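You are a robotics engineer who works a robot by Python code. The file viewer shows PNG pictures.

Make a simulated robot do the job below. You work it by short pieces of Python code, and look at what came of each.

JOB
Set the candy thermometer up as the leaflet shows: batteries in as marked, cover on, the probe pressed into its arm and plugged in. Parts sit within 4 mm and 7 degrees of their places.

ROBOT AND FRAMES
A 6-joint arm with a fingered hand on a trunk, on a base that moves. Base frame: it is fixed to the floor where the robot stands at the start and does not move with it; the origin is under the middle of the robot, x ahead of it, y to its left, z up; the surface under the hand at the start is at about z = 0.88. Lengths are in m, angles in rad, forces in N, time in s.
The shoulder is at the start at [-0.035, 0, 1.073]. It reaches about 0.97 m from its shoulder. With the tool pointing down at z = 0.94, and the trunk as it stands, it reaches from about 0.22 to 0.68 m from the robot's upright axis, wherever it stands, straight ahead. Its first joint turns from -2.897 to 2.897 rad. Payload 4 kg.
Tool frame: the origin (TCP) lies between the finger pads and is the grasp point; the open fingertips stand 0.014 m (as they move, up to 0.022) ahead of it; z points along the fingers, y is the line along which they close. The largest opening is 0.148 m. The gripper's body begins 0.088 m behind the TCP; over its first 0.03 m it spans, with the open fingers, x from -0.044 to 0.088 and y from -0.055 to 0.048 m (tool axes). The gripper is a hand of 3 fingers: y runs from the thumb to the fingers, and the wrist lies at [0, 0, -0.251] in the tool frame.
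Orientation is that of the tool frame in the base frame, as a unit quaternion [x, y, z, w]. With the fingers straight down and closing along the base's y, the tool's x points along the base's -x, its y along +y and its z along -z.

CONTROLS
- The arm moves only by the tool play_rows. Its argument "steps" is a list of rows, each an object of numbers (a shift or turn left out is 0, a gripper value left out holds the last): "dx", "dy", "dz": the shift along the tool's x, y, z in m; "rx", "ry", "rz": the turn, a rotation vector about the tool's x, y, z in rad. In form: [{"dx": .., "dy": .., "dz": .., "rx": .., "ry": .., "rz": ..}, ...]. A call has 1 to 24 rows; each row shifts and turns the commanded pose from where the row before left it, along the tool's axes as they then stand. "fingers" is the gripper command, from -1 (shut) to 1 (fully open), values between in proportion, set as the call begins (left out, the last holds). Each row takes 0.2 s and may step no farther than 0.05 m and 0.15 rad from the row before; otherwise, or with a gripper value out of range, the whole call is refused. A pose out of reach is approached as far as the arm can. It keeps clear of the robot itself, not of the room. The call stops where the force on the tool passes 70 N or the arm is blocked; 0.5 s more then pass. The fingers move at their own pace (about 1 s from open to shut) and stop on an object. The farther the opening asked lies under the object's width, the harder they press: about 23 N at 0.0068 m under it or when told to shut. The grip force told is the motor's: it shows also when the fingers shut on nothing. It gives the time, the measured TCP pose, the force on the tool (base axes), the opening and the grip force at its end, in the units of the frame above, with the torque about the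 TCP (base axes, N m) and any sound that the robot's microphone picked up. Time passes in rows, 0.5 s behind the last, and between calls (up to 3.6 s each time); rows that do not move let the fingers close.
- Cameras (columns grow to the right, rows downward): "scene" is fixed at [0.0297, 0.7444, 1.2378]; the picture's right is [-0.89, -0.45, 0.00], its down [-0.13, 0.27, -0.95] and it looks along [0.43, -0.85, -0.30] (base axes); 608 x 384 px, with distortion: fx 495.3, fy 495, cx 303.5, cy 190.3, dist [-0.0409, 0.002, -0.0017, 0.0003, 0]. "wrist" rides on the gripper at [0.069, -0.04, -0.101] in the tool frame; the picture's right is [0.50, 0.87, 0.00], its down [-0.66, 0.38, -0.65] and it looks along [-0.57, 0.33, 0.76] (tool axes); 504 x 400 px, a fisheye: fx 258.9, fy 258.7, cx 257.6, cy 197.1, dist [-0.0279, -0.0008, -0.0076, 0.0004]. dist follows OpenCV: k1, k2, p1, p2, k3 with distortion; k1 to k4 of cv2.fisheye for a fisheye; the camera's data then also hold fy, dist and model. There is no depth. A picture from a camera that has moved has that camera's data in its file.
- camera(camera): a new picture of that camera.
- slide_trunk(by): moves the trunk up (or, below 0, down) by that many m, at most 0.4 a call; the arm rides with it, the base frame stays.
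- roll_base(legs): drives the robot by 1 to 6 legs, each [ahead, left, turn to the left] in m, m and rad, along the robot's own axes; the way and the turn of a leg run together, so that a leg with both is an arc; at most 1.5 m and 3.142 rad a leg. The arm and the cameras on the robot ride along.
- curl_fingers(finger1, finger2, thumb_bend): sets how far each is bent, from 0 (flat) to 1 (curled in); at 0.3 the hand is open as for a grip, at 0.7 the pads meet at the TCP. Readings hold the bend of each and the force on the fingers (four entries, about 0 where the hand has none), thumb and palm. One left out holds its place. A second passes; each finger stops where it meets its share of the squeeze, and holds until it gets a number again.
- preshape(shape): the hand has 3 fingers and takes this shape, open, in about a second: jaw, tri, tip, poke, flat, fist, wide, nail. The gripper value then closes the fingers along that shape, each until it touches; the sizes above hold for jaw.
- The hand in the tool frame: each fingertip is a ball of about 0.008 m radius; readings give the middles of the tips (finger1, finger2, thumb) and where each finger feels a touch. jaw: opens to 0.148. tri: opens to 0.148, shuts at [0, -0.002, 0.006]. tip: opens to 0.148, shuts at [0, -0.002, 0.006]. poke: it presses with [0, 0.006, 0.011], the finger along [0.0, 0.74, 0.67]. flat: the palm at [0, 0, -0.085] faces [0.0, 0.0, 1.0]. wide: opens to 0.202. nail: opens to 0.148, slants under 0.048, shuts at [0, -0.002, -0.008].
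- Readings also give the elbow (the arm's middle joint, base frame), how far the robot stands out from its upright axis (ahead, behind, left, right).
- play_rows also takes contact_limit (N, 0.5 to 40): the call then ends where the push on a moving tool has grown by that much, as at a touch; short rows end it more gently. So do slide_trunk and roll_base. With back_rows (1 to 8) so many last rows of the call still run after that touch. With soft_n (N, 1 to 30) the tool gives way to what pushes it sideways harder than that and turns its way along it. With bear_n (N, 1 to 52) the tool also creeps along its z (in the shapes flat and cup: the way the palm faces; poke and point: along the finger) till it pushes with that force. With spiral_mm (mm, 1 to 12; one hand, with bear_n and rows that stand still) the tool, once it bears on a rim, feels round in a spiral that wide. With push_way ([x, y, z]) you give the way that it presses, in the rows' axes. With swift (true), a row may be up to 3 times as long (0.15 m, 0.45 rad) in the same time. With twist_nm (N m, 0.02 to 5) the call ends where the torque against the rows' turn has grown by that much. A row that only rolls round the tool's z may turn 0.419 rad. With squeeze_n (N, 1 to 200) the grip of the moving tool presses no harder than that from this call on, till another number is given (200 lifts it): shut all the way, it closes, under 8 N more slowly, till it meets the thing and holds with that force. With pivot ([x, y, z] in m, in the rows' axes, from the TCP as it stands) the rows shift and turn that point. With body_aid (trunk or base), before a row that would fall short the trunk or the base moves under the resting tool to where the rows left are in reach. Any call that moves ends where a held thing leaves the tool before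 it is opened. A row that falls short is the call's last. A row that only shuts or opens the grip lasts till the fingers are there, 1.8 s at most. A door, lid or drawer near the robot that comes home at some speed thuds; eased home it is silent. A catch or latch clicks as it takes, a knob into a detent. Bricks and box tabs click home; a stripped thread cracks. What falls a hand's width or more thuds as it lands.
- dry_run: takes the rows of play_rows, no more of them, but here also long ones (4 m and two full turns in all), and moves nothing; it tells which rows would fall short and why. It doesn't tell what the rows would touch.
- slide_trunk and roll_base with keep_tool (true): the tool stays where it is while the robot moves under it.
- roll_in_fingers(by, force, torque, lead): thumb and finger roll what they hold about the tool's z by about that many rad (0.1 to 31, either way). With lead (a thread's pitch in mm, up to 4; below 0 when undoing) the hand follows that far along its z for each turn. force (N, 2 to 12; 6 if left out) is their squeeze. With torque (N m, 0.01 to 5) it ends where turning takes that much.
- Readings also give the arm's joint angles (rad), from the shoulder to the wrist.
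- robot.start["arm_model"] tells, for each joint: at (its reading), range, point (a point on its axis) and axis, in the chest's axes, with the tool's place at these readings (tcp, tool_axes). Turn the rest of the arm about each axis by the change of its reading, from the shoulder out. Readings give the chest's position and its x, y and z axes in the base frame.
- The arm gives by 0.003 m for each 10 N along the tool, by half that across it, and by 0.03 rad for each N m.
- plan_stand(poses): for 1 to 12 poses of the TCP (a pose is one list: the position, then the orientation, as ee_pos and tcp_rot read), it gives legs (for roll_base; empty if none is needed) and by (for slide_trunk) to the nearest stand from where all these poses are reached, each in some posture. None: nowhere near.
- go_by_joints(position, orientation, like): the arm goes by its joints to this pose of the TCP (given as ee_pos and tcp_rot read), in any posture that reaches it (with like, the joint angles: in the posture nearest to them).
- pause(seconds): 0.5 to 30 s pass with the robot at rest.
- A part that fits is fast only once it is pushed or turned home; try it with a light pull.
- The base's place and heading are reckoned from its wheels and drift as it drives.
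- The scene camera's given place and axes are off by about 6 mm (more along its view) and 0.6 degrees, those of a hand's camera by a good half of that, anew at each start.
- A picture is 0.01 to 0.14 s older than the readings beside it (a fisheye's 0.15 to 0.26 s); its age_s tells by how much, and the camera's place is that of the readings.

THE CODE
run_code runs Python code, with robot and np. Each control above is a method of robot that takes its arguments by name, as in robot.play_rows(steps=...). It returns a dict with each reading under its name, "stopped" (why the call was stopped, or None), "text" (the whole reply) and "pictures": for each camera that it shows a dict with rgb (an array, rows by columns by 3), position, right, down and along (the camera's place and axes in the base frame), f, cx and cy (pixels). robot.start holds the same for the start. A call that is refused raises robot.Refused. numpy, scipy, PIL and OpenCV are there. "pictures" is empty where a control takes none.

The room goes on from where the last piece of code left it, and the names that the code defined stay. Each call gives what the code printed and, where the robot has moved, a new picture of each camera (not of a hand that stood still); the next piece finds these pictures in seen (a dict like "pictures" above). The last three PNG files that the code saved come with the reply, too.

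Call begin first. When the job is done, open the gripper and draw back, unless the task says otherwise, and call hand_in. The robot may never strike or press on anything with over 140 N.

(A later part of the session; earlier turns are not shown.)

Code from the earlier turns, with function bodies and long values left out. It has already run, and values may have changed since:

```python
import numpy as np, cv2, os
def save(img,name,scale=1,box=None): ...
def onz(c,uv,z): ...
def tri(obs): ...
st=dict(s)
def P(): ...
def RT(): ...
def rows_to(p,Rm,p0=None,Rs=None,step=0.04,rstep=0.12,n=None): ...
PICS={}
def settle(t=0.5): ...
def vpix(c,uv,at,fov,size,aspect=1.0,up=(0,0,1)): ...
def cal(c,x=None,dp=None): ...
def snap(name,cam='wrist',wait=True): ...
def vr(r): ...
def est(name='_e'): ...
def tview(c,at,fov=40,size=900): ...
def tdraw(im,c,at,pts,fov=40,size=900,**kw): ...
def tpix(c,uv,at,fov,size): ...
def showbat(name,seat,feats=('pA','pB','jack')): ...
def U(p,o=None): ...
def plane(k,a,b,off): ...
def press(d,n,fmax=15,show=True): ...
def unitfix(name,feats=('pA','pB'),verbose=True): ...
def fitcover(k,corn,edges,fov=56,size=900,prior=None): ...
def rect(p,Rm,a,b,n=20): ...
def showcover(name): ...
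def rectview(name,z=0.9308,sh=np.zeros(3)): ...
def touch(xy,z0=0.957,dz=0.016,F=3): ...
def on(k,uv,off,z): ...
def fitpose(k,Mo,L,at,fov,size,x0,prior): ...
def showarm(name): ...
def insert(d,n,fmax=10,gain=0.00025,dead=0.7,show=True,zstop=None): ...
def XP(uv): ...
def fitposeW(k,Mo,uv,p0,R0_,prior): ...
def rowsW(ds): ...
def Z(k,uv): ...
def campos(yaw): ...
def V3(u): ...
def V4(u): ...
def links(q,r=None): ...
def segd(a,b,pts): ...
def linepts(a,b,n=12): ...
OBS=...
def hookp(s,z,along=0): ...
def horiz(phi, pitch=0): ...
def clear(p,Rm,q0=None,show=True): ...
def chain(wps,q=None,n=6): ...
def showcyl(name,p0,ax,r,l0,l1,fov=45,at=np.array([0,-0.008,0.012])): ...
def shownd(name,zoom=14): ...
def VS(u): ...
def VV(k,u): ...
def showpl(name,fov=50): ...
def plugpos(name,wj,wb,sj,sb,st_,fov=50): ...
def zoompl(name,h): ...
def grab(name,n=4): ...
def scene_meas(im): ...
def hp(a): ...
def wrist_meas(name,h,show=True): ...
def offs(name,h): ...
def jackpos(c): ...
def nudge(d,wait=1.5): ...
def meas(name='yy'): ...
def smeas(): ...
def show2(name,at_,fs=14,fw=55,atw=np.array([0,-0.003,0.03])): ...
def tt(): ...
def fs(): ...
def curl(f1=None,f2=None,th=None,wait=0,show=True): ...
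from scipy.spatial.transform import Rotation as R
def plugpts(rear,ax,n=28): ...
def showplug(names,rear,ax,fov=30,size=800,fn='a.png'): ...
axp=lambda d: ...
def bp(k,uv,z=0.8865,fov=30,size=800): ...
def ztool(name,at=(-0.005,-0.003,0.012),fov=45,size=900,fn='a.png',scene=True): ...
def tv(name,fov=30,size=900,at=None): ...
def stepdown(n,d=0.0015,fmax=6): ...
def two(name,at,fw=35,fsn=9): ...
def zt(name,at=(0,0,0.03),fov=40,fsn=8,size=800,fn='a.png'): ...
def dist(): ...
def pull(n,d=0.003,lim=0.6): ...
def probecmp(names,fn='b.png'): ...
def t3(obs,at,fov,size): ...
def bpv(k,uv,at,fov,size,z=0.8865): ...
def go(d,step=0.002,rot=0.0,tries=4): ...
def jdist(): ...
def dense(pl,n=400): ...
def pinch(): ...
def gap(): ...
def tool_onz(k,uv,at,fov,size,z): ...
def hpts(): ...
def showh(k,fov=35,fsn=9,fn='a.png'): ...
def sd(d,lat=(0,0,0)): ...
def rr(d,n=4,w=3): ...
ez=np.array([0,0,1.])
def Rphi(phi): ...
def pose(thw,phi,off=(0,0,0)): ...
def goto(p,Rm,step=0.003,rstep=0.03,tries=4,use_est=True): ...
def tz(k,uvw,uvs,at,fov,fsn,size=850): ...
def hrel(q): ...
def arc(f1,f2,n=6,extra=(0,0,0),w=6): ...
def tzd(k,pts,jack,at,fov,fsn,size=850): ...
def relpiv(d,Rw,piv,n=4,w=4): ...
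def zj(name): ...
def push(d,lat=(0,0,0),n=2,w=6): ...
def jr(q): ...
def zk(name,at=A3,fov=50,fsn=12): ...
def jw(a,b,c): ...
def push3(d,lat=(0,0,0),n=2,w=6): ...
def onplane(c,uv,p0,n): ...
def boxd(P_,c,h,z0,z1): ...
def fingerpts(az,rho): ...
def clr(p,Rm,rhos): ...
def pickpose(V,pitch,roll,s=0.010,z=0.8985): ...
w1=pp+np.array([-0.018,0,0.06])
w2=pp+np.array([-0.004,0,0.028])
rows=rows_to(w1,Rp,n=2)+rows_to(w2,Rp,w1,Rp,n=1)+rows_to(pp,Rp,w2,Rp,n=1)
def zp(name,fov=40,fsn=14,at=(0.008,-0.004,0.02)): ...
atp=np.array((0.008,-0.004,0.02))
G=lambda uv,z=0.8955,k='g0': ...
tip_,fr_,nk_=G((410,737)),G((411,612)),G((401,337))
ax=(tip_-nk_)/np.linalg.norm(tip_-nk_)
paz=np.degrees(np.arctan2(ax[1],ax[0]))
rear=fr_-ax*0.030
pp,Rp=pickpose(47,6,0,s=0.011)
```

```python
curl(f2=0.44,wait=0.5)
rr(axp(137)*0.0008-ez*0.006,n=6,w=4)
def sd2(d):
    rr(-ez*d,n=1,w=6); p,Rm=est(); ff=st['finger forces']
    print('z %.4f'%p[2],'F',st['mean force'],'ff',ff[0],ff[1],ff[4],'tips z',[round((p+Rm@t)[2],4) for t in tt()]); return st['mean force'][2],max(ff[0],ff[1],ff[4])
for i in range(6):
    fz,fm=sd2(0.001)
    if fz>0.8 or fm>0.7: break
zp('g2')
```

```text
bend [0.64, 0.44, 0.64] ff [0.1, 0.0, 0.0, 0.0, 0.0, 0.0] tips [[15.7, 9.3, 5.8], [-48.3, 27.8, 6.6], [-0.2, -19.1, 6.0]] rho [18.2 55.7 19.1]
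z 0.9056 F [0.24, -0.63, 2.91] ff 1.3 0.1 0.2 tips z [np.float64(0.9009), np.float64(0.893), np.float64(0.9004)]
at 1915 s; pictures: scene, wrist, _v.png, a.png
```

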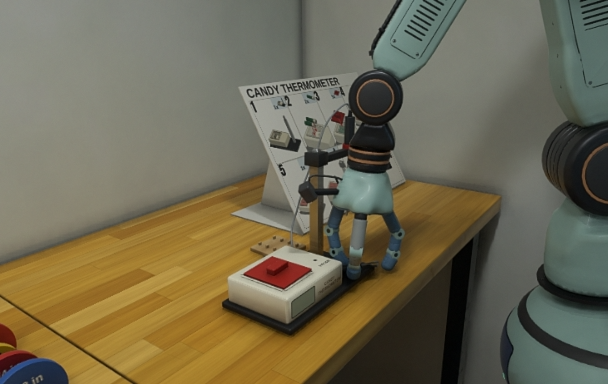

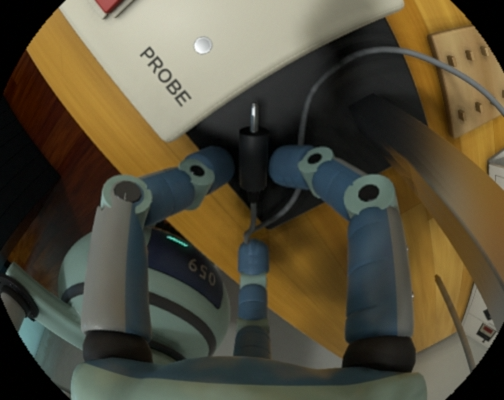

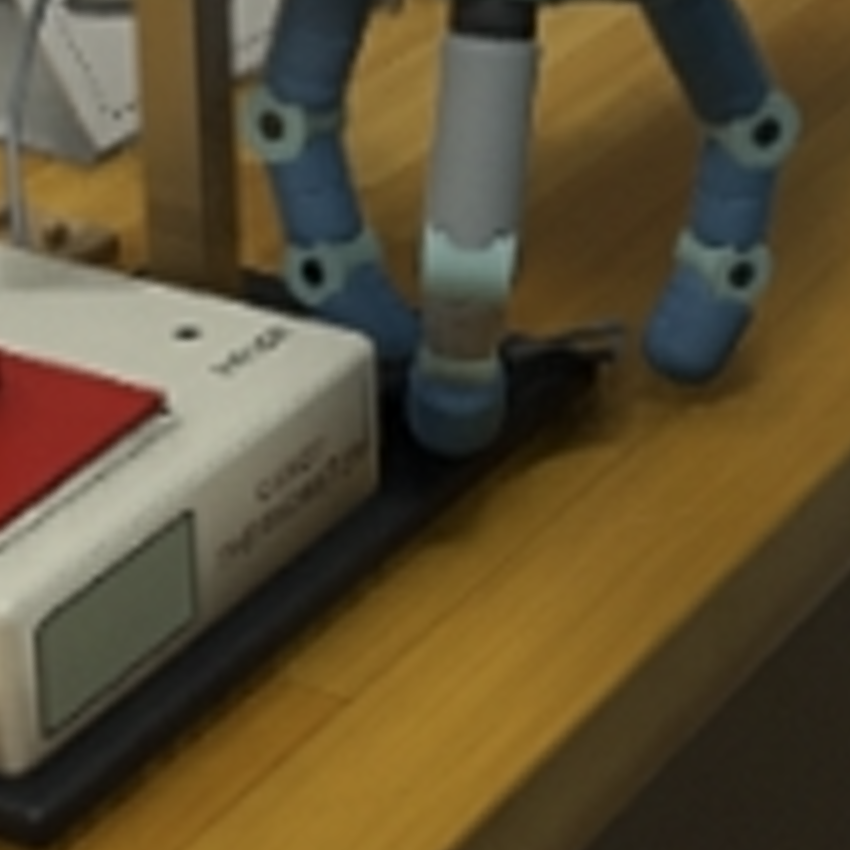

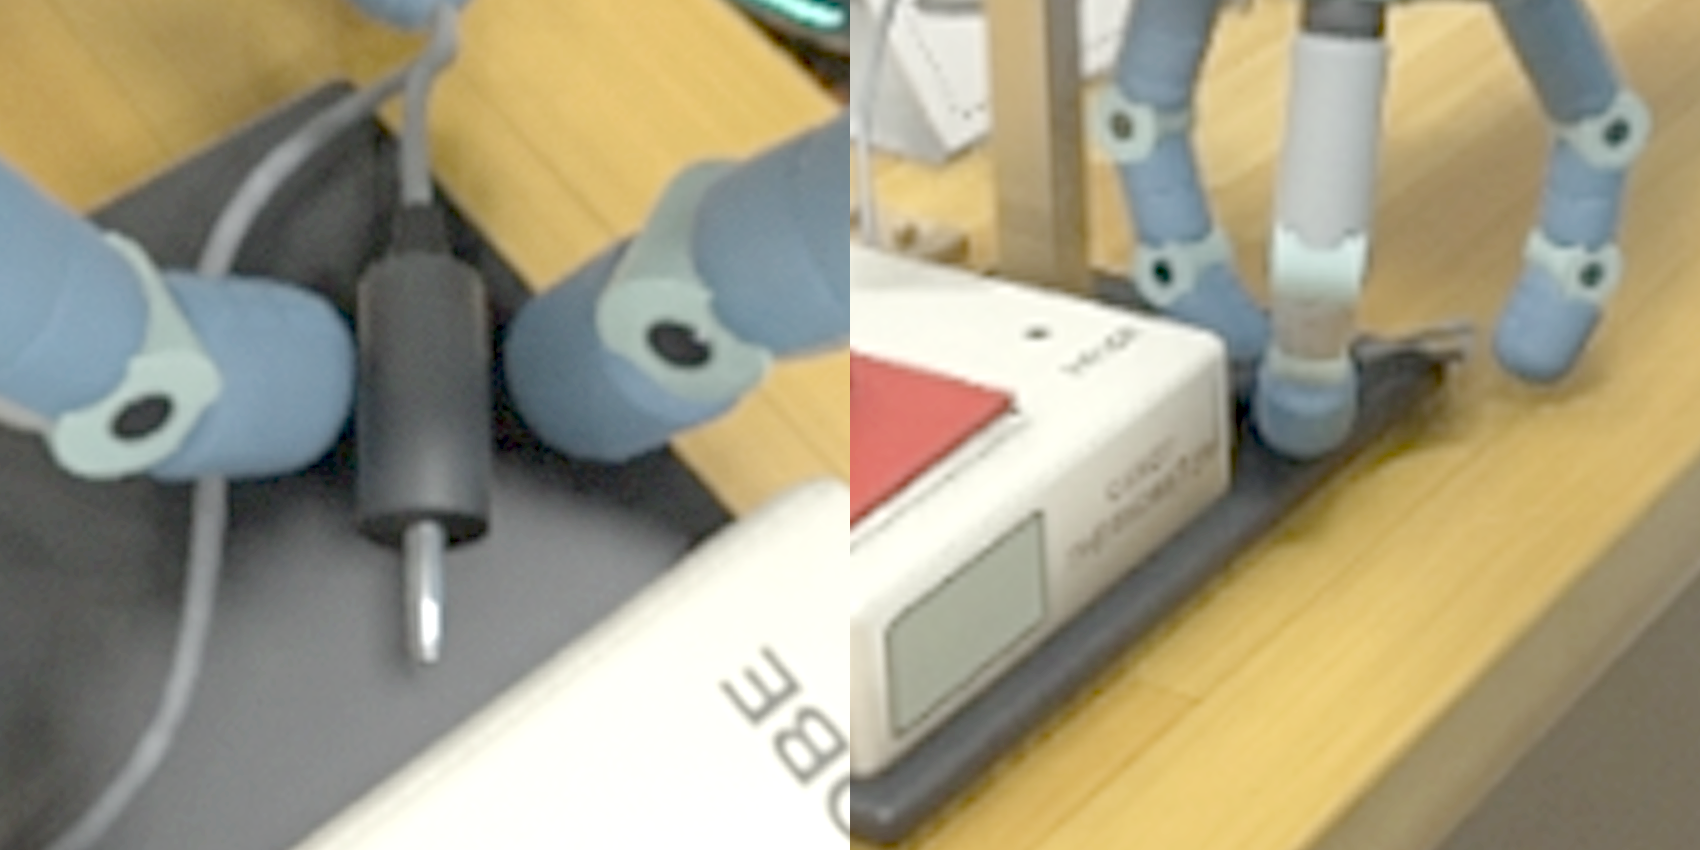

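```python
p,Rm=est(); print(st.get('touch'), st['mean force'], st['moment']); 
if st.get('touch'): print([p+Rm@np.array(t) for t in st['touch'] if t])
print([p+Rm@t for t in tt()])
# plate corner and pin tip by triangulation of wrist pictures
def tp(k,uv): return (cal(PICS[k]),tpix(PICS[k],uv,atp,40,850))
cf=cal(PICS['f1']); atf=np.array([0.285,0.10,0.895])
print('pin',tri([tp('g0',(410,737)),tp('g1',(441,690)),tp('g2',(426,663)),(cf,vpix(cf,(337,541),atf,50,850))]))
print('neck',tri([tp('g0',(401,337)),tp('g1',(431,245)),tp('g2',(416,207)),(cf,vpix(cf,(522,390),atf,50,850))]))
print('corner',tri([tp('g0',(338,210)),tp('g1',(358,120)),tp('g2',(345,83)),(cf,vpix(cf,(570,308),atf,50,850))]))
```

```text
[[0.0134, 0.0135, 0.0151], None, [-0.0054, -0.0206, 0.015]] [0.35, 0.97, 2.35] [0.0, -0.05, 0.01]
[array([0.2883, 0.0918, 0.8915]), array([0.2602, 0.1188, 0.8916])]
[array([0.2885, 0.0957, 0.9012]), array([0.2332, 0.0594, 0.8934]), array([0.2655, 0.1176, 0.9011])]
pin (array([0.3016, 0.1295, 0.8967]), [array([-0.5, -0.4]), array([-1.7,  0.8]), array([ 2.4, -0.3]), array([-0., -0.])])
neck (array([0.2632, 0.0896, 0.8972]), [array([-0.7, -0.6]), array([-1.2, -0.2]), array([1.7, 0.2]), array([0.1, 0.6])])
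corner (array([0.2516, 0.0635, 0.8893]), [array([-0.3, -1.3]), array([-1.1,  0.3]), array([2.1, 1.1]), array([-0.4, -0.2])])
at 1915 s; pictures: none, as the robot has not moved
```

```python
fz,fm=sd2(-0.0007)
curl(f1=0.657,th=0.657,wait=0.6); print(gap(),st['mean force'])
curl(f1=0.668,th=0.668,wait=0.6); print(gap(),st['mean force'],st.get('touch'))
zp('g3')
```

```text
STOP stopped in row 2: the held thing left the tool; the commanded pose is now the measured one
Traceback (most recent call last):
  File "code297", line 1, in <module>
    fz,fm=sd2(-0.0007)
          ~~~^^^^^^^^^
  File "code295", line 5, in sd2
    print('z %.4f'%p[2],'F',st['mean force'],'ff',ff[0],ff[1],ff[4],'tips z',[round((p+Rm@t)[2],4) for t in tt()]); return st['mean force'][2],max(ff[0],ff[1],ff[4])
                            ~~^^^^^^^^^^^^^^
KeyError: 'mean force'
at 1916 s; pictures: scene, wrist
```

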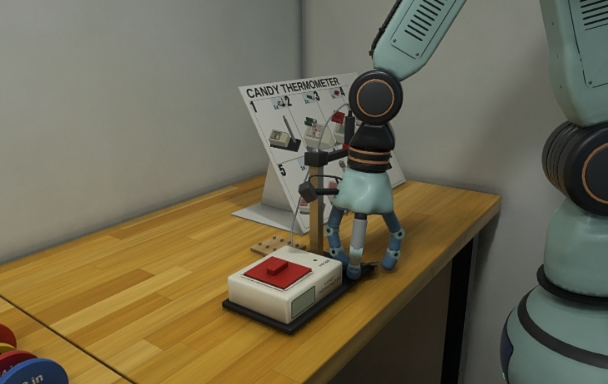

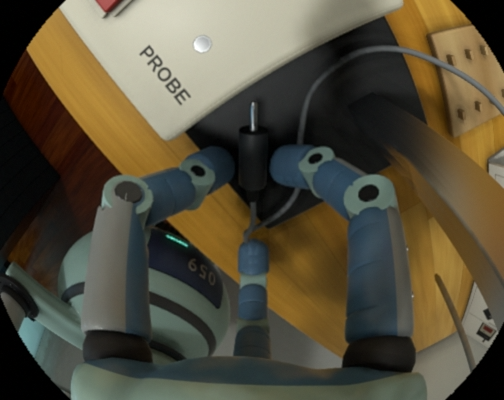

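```python
settle(0.8); p,Rm=est(); print(p,st['mean force'],st['finger forces'],st.get('touch'))
if p[2]>0.9063 and st['mean force'][2]<0.3: sd2(p[2]-0.9058)
curl(f1=0.657,th=0.657,wait=0.6); print(gap(),st['mean force'])
curl(f1=0.668,th=0.668,wait=0.6); print(gap(),st['mean force'],st.get('touch'))
zp('g3'); print(est()[0])
```

```text
[0.2705 0.0993 0.906 ] [-0.04, 0.35, 0.36] [0.2, 0.0, 0.1, 0.1, 0.0, 0.0] None
bend [0.65, 0.44, 0.65] ff [0.2, 0.1, 0.0, 0.0, 0.3, 0.0] tips [[15.5, 8.9, 5.9], [-48.3, 27.8, 6.6], [0.1, -16.8, 5.6]] rho [17.9 55.7 16.8]
29.962309657301123 [0.14, 0.09, 0.59]
bend [0.65, 0.44, 0.67] ff [2.1, 0.1, 0.1, 0.0, 0.6, 0.0] tips [[14.2, 8.0, 7.4], [-48.3, 27.8, 6.6], [0.2, -14.6, 5.7]] rho [16.3 55.7 14.6]
26.6392567463884 [-0.42, -0.07, 1.22] [[0.0106, 0.0081, 0.0123], None, [0.0042, -0.0102, 0.0084]]
[0.2703 0.0986 0.9068]
at 1923 s; pictures: scene, wrist, _v.png, a.png
```

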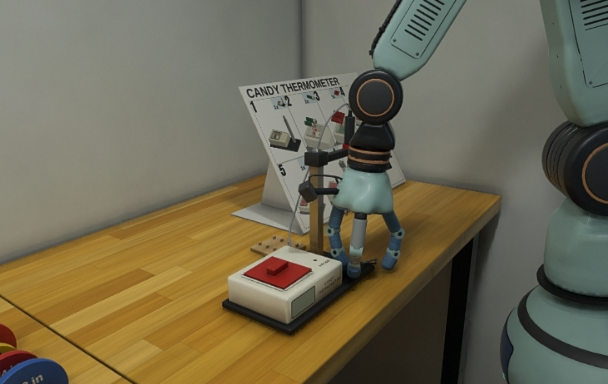

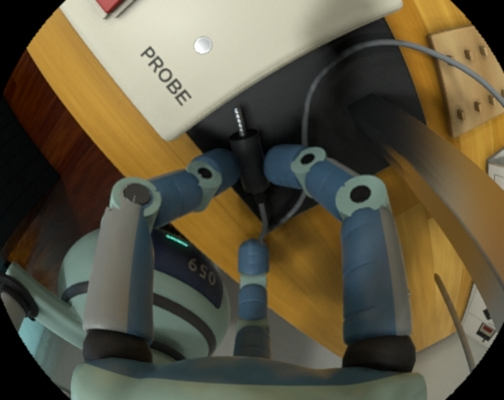

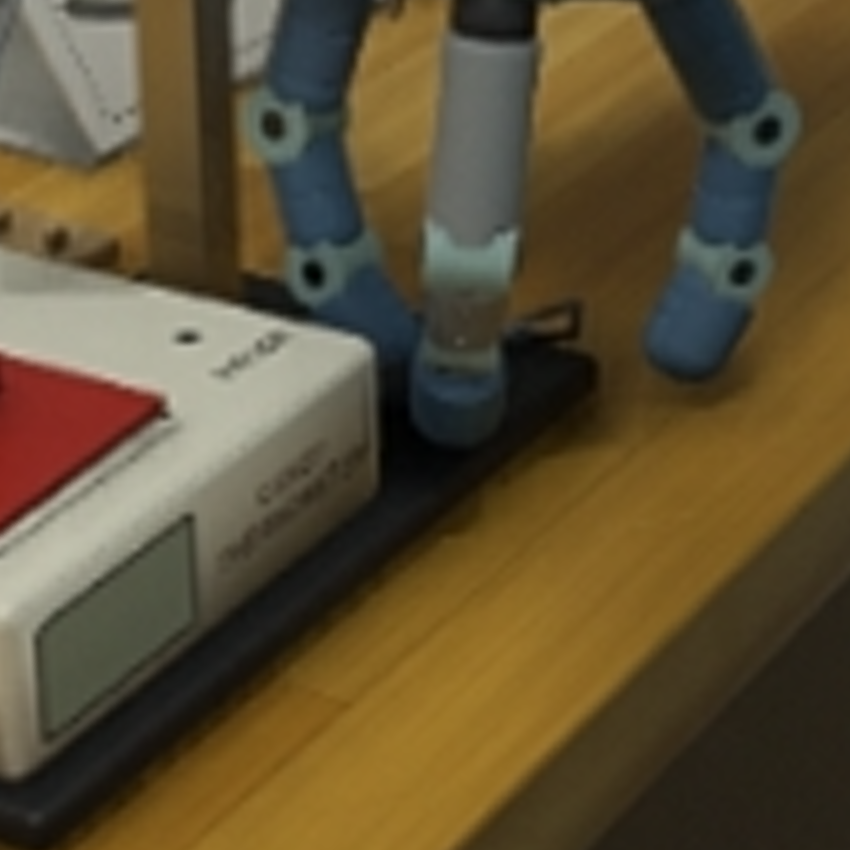

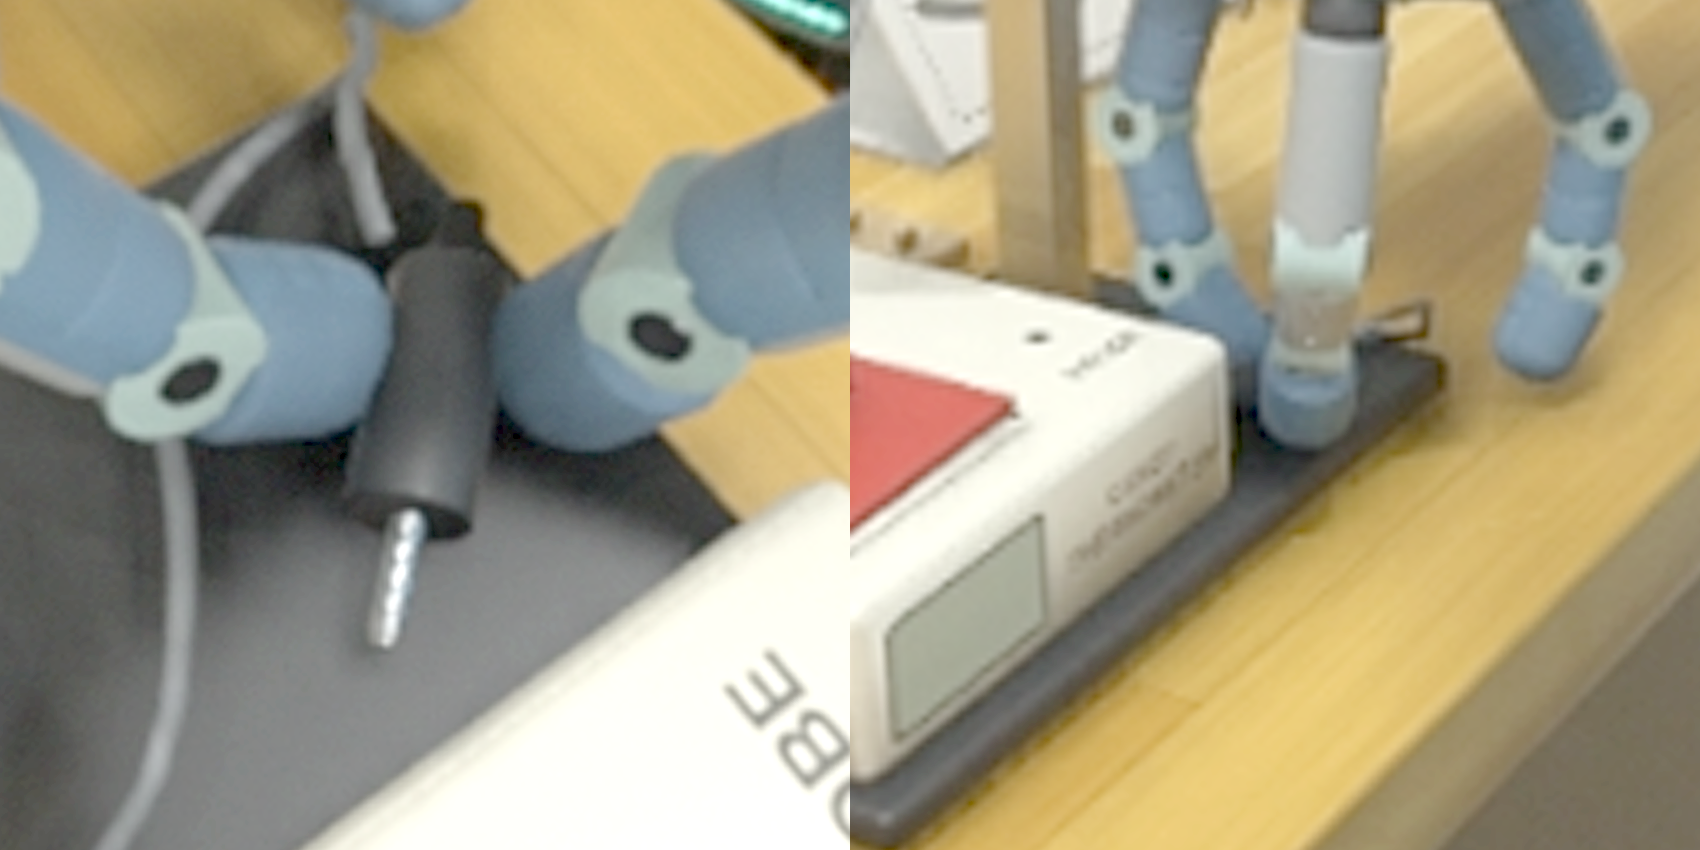

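```python
ims=[]
for i in range(4):
    snap('h%d'%i); print(st['finger forces'],st['mean force'],st.get('touch'))
    ims.append(np.array(tview(PICS['h%d'%i],atp,fov=40,size=450)))
save(np.clip((np.hstack(ims)/255.)**0.65*300,0,255).astype(np.uint8),'a.png'); fs()
```

```text
[1.1, 0.0, 0.0, 0.0, 0.4, 0.0] [0.15, 0.09, 1.48] [[0.0095, 0.0073, 0.0111], None, [0.0038, -0.01, 0.007]]
[1.5, 0.0, 0.1, 0.0, 1.9, 0.0] [-0.94, 1.16, 3.93] [[0.0083, 0.0043, 0.0073], None, [-0.0003, -0.0106, 0.0103]]
[1.4, 0.0, 0.0, 0.0, 4.7, 0.1] [-0.48, -0.06, 1.12] [[0.0072, 0.0035, 0.0072], None, [-0.0018, -0.0131, 0.012]]
[0.1, 0.1, 0.1, 0.0, 0.0, 0.1] [-0.13, 0.13, 0.74] None
bend [0.68, 0.44, 0.61] ff [0.1, 0.1, 0.1, 0.0, 0.0, 0.1] tips [[10.5, 9.0, 5.0], [-48.3, 27.8, 6.6], [1.1, -18.5, 1.6]] rho [13.8 55.7 18.5]
at 1926 s; pictures: scene, wrist, a.png
```

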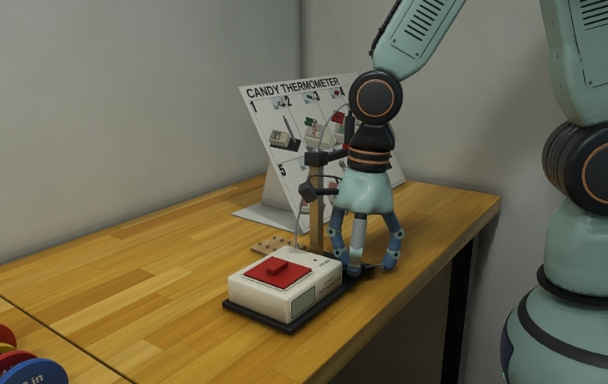

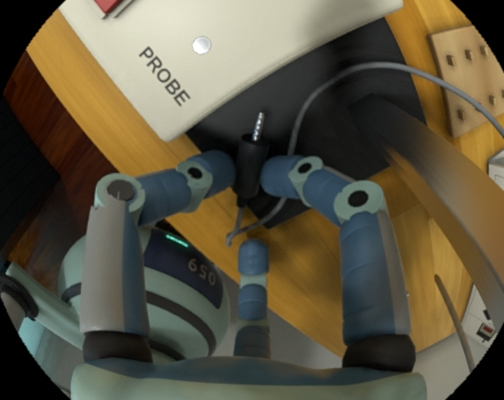

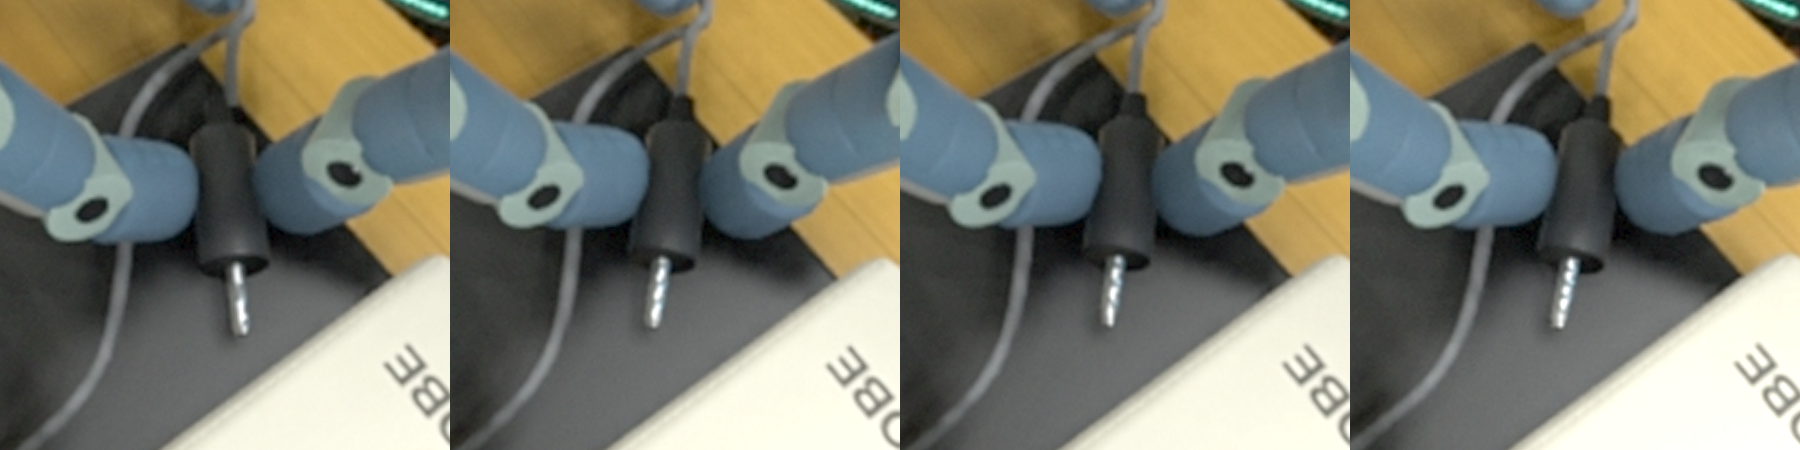

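```python
curl(f1=0.635,th=0.635,wait=1.0); print(st['mean force'],st.get('touch'))
zp('g4'); p,Rm=est(); print(p,[(p+Rm@t) for t in tt()]); fs()
```

```text
bend [0.63, 0.44, 0.63] ff [0.0, 0.0, 0.0, 0.0, 0.0, 0.0] tips [[18.2, 11.1, 5.9], [-48.3, 27.8, 6.6], [0.4, -21.2, 6.4]] rho [21.3 55.7 21.2]
[0.18, -0.1, 0.0] None
[0.271  0.0991 0.9064] [array([0.2921, 0.0943, 0.9017]), array([0.2339, 0.0589, 0.8939]), array([0.2655, 0.1199, 0.9011])]
bend [0.63, 0.44, 0.63] ff [0.0, 0.0, 0.1, 0.0, 0.0, 0.0] tips [[18.2, 11.1, 5.9], [-48.3, 27.8, 6.6], [0.4, -21.2, 6.4]] rho [21.3 55.7 21.2]
at 1929 s; pictures: scene, wrist, _v.png, a.png
```

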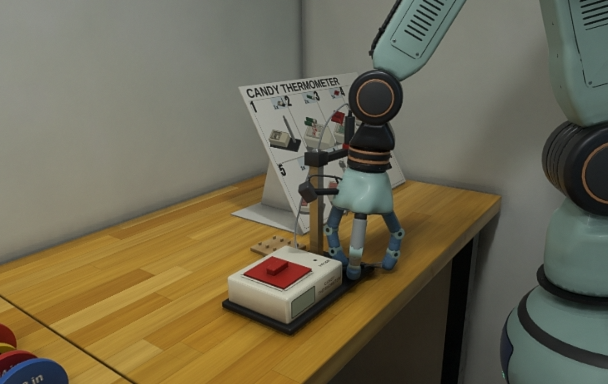

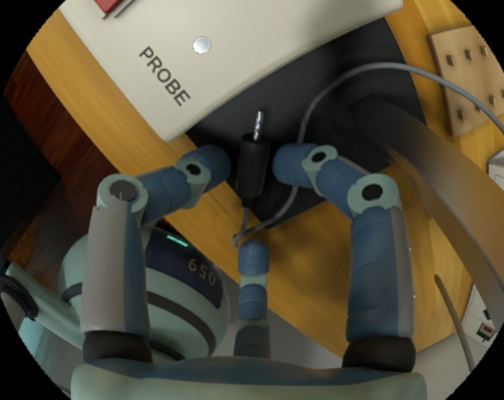

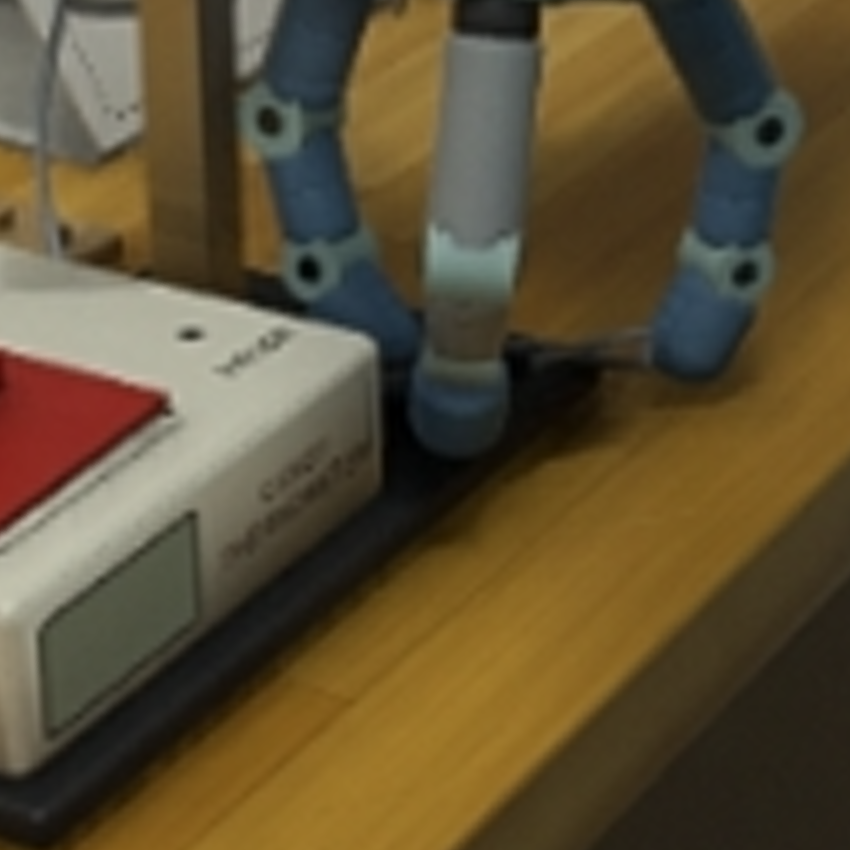

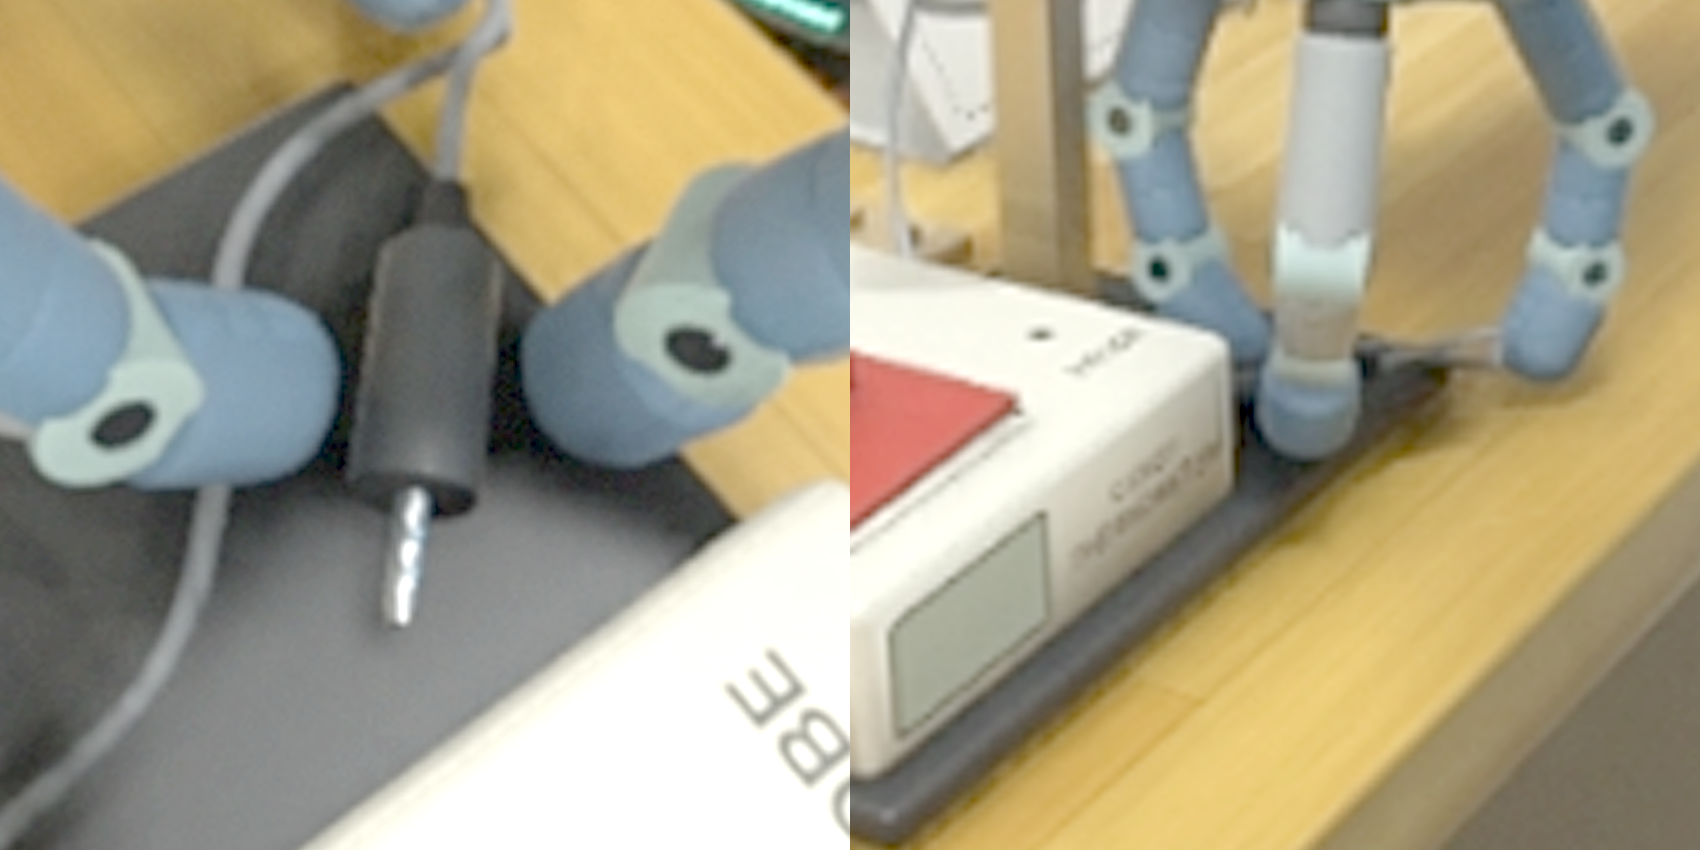

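```python
rr(ez*0.0007-axp(47)*0.001,n=1,w=3)
curl(f1=0.68,th=0.68,wait=0.6); print(gap(),st['mean force'],st.get('touch'))
settle(0.6); fs(); print(gap(),st['mean force'],st.get('touch'))
zp('g5'); print(est()[0])
```

```text
bend [0.66, 0.44, 0.68] ff [11.8, 0.0, 0.0, 0.1, 9.5, 0.0] tips [[11.7, 8.8, 8.3], [-48.3, 27.8, 6.6], [0.5, -11.8, 5.7]] rho [14.6 55.7 11.8]
23.591523901604997 [0.51, 0.72, 3.2] [[0.009, 0.0051, 0.0104], None, [0.0019, -0.0074, 0.0081]]
bend [0.66, 0.44, 0.68] ff [11.7, 0.0, 0.0, 0.1, 9.4, 0.1] tips [[11.7, 8.8, 8.3], [-48.3, 27.8, 6.6], [0.5, -11.8, 5.7]] rho [14.6 55.7 11.8]
23.591523901604997 [0.76, 0.77, 3.11] [[0.0096, 0.0052, 0.0102], None, [0.002, -0.007, 0.008]]
[0.2708 0.0991 0.9083]
at 1933 s; pictures: scene, wrist, _v.png, a.png
```

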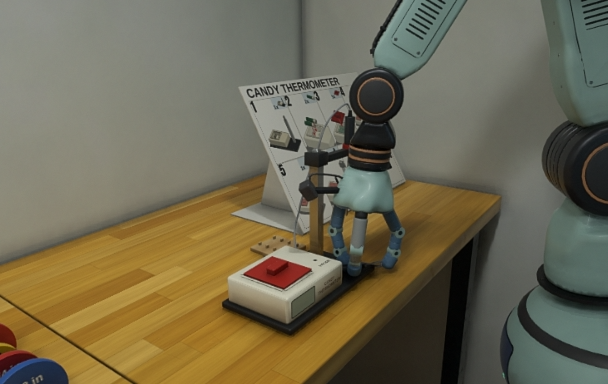

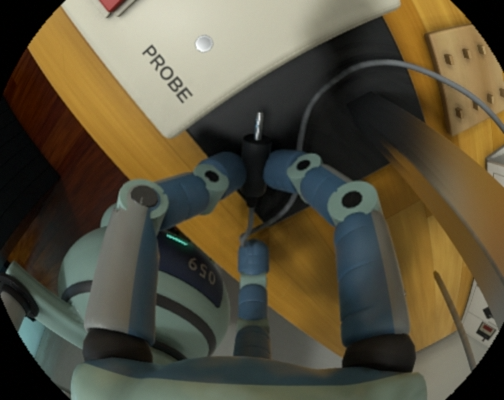

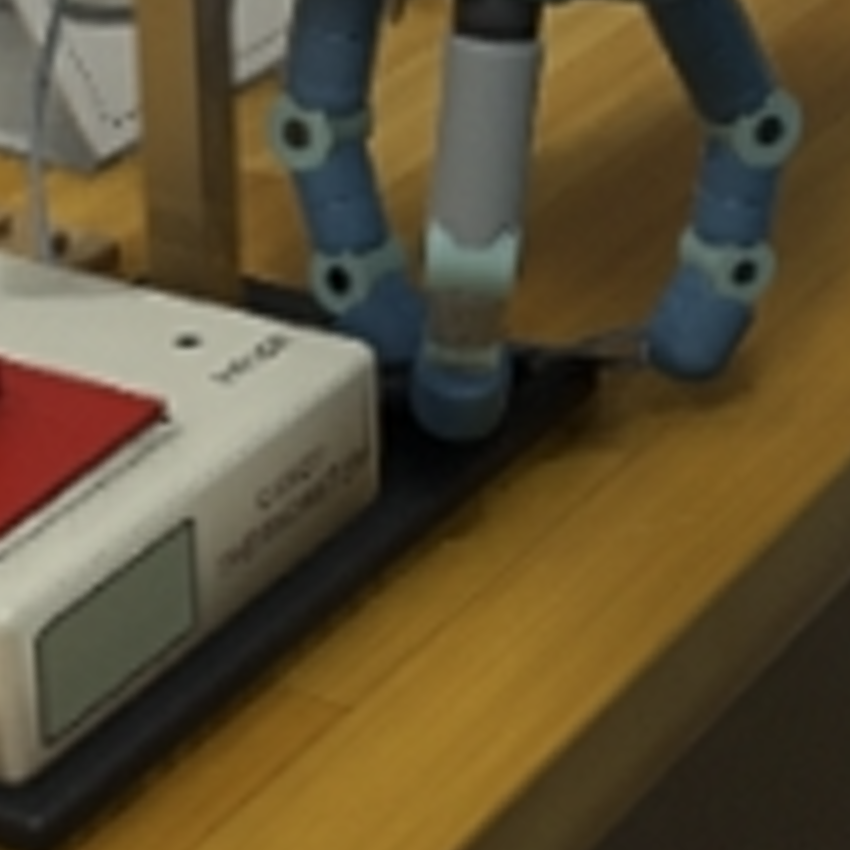

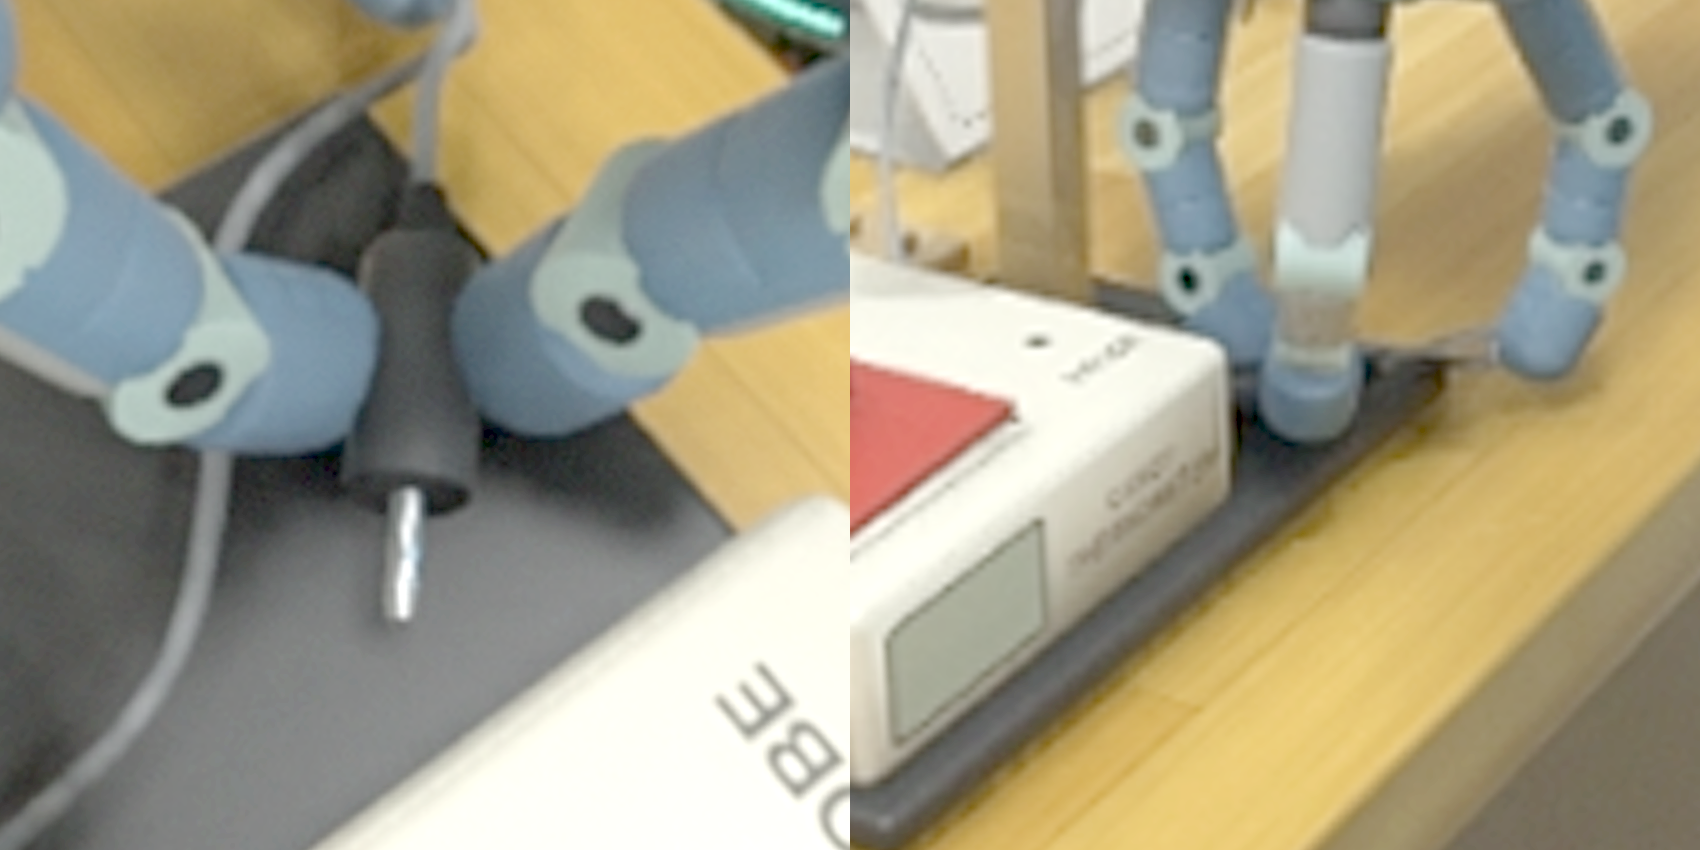

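```python
go([0,0,0.005],step=0.0008); settle(0.6); fs(); print(gap(),st['mean force'],st.get('touch'))
zp('g6'); print(est()[0])
```

```text
t 1934.4 p [0.271  0.0969 0.9126] z [ 0.073  0.076 -0.994] y [ 0.299 -0.953 -0.051] F [0.0, -0.7, -0.2] M [0.01, 0.05, -0.02] w 0.0082 g 8.7 stop None
bend [0.66, 0.44, 0.68] ff [8.9, 0.1, 0.0, 0.0, 8.2, 0.0] tips [[11.7, 8.8, 8.3], [-48.3, 27.8, 6.6], [0.5, -11.8, 5.7]] rho [14.6 55.7 11.8]
23.591523901604997 [0.21, -0.06, 0.07] [[0.0092, 0.0042, 0.0087], None, [0.0018, -0.0068, 0.0081]]
[0.2707 0.0978 0.9122]
at 1936 s; pictures: scene, wrist, _v.png, a.png
```

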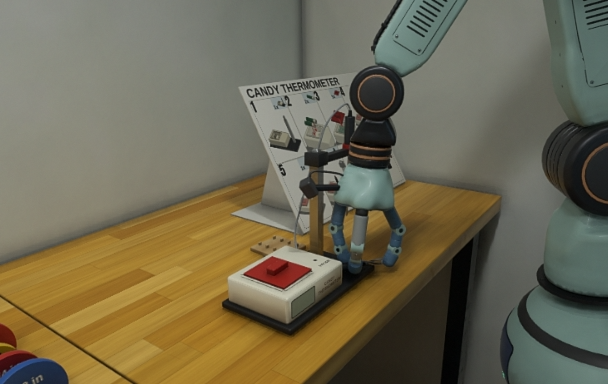

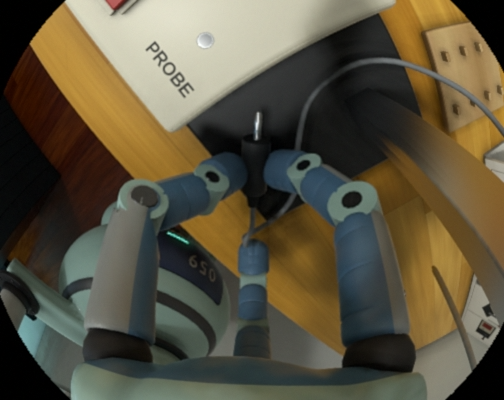

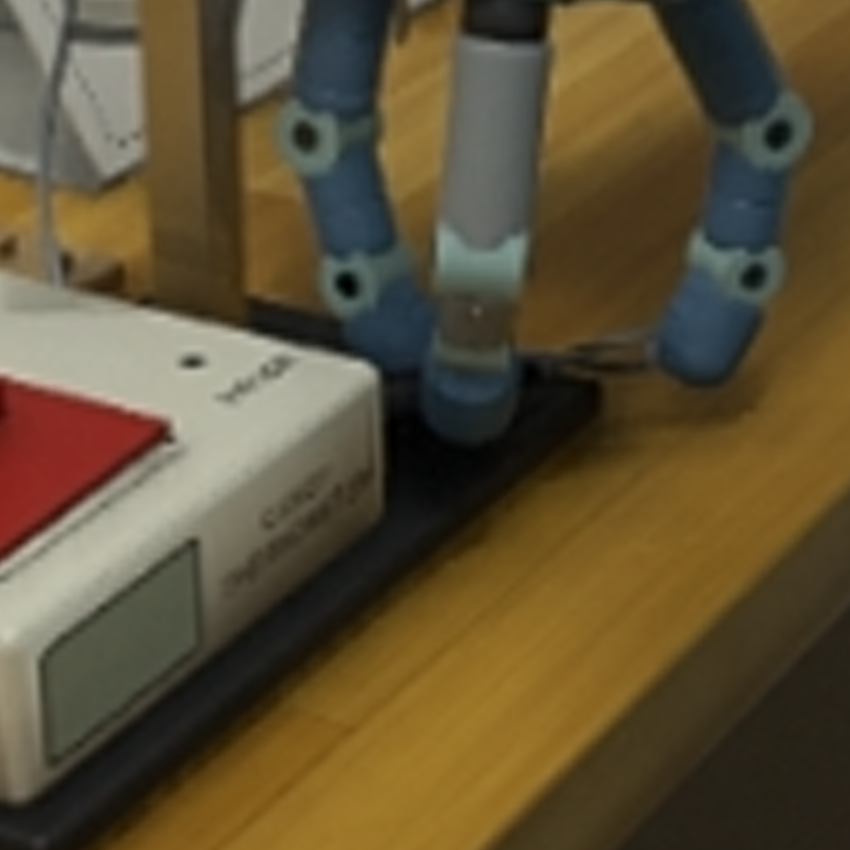

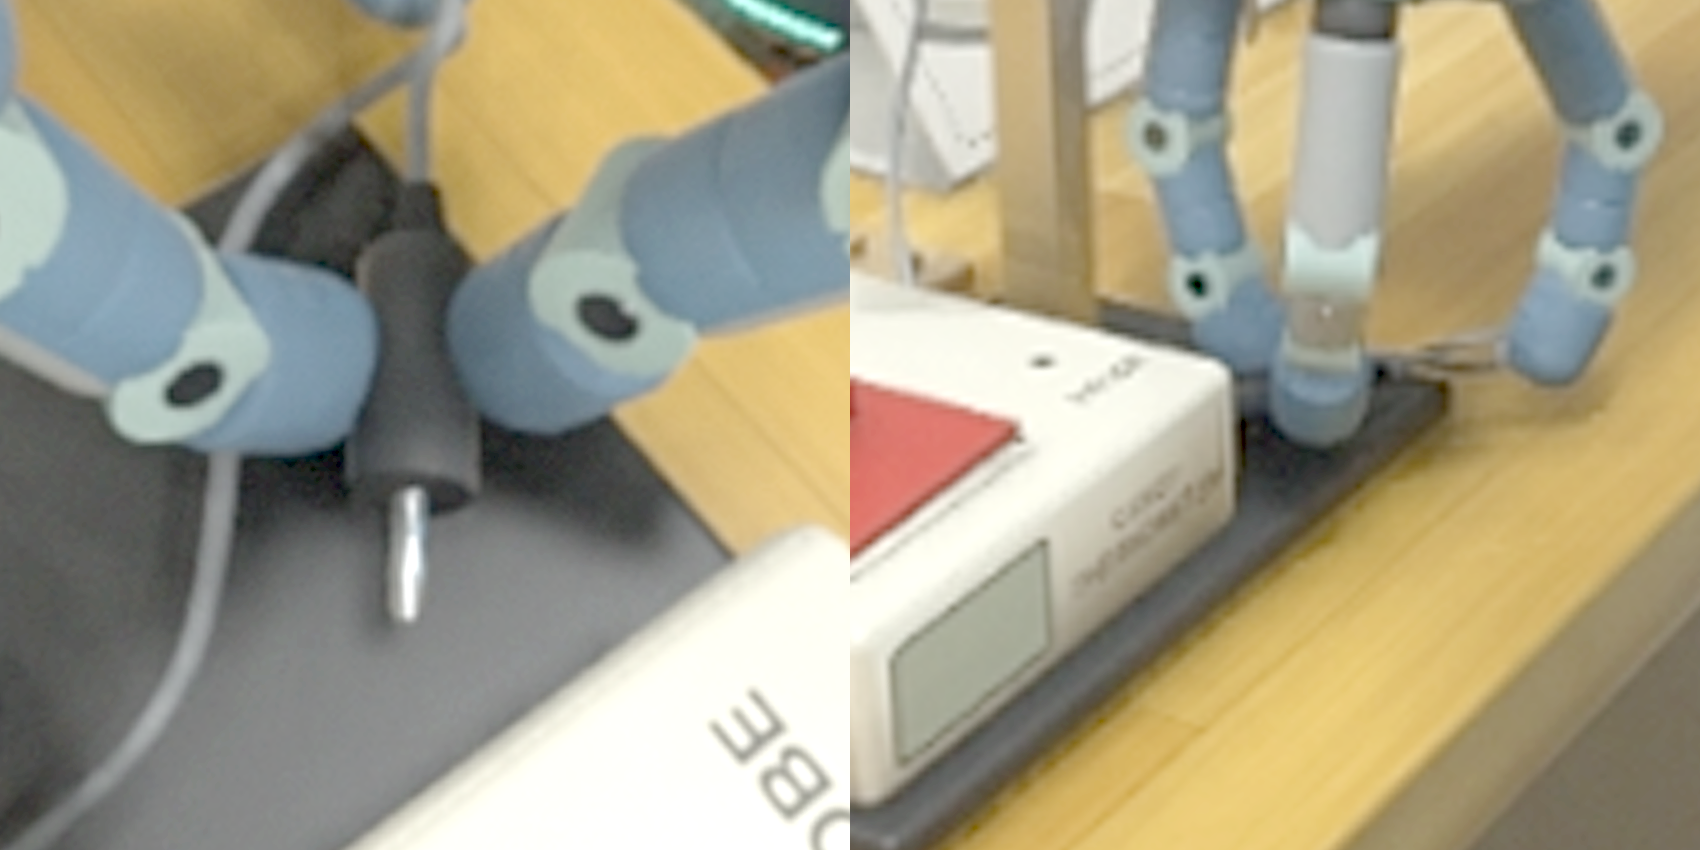

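```python
p,Rm=est()
goto(p+np.array([-0.006,0.0,0.03]),Rm,step=0.002); 
if min(st['finger forces'][0],st['finger forces'][4])>3:
    goto(p+np.array([-0.006,0.006,0.066]),Rm,step=0.0025)
fs(); zp('g7',fov=60,fsn=20)
```

```text
est [0.2655 0.0978 0.9411] err [ 0.8 -0.  -1.1] rot [-0. -0.  0.] F [-0.14, 0.06, -0.62] gap 22.7 [8.9, 0.1, 0.0, 0.0, 8.2, 0.0]
est [0.2635 0.1048 0.9786] err [-1.2  1.   0.4] rot [0.  0.  0.1] F [0.0, -0.08, -0.03] gap 22.7 [8.8, 0.0, 0.1, 0.0, 8.2, 0.0]
bend [0.66, 0.44, 0.68] ff [8.8, 0.0, 0.1, 0.0, 8.2, 0.0] tips [[11.7, 8.8, 8.3], [-48.3, 27.8, 6.6], [0.2, -10.7, 6.9]] rho [14.6 55.7 10.7]
at 1944 s; pictures: scene, wrist, _v.png, a.png
```

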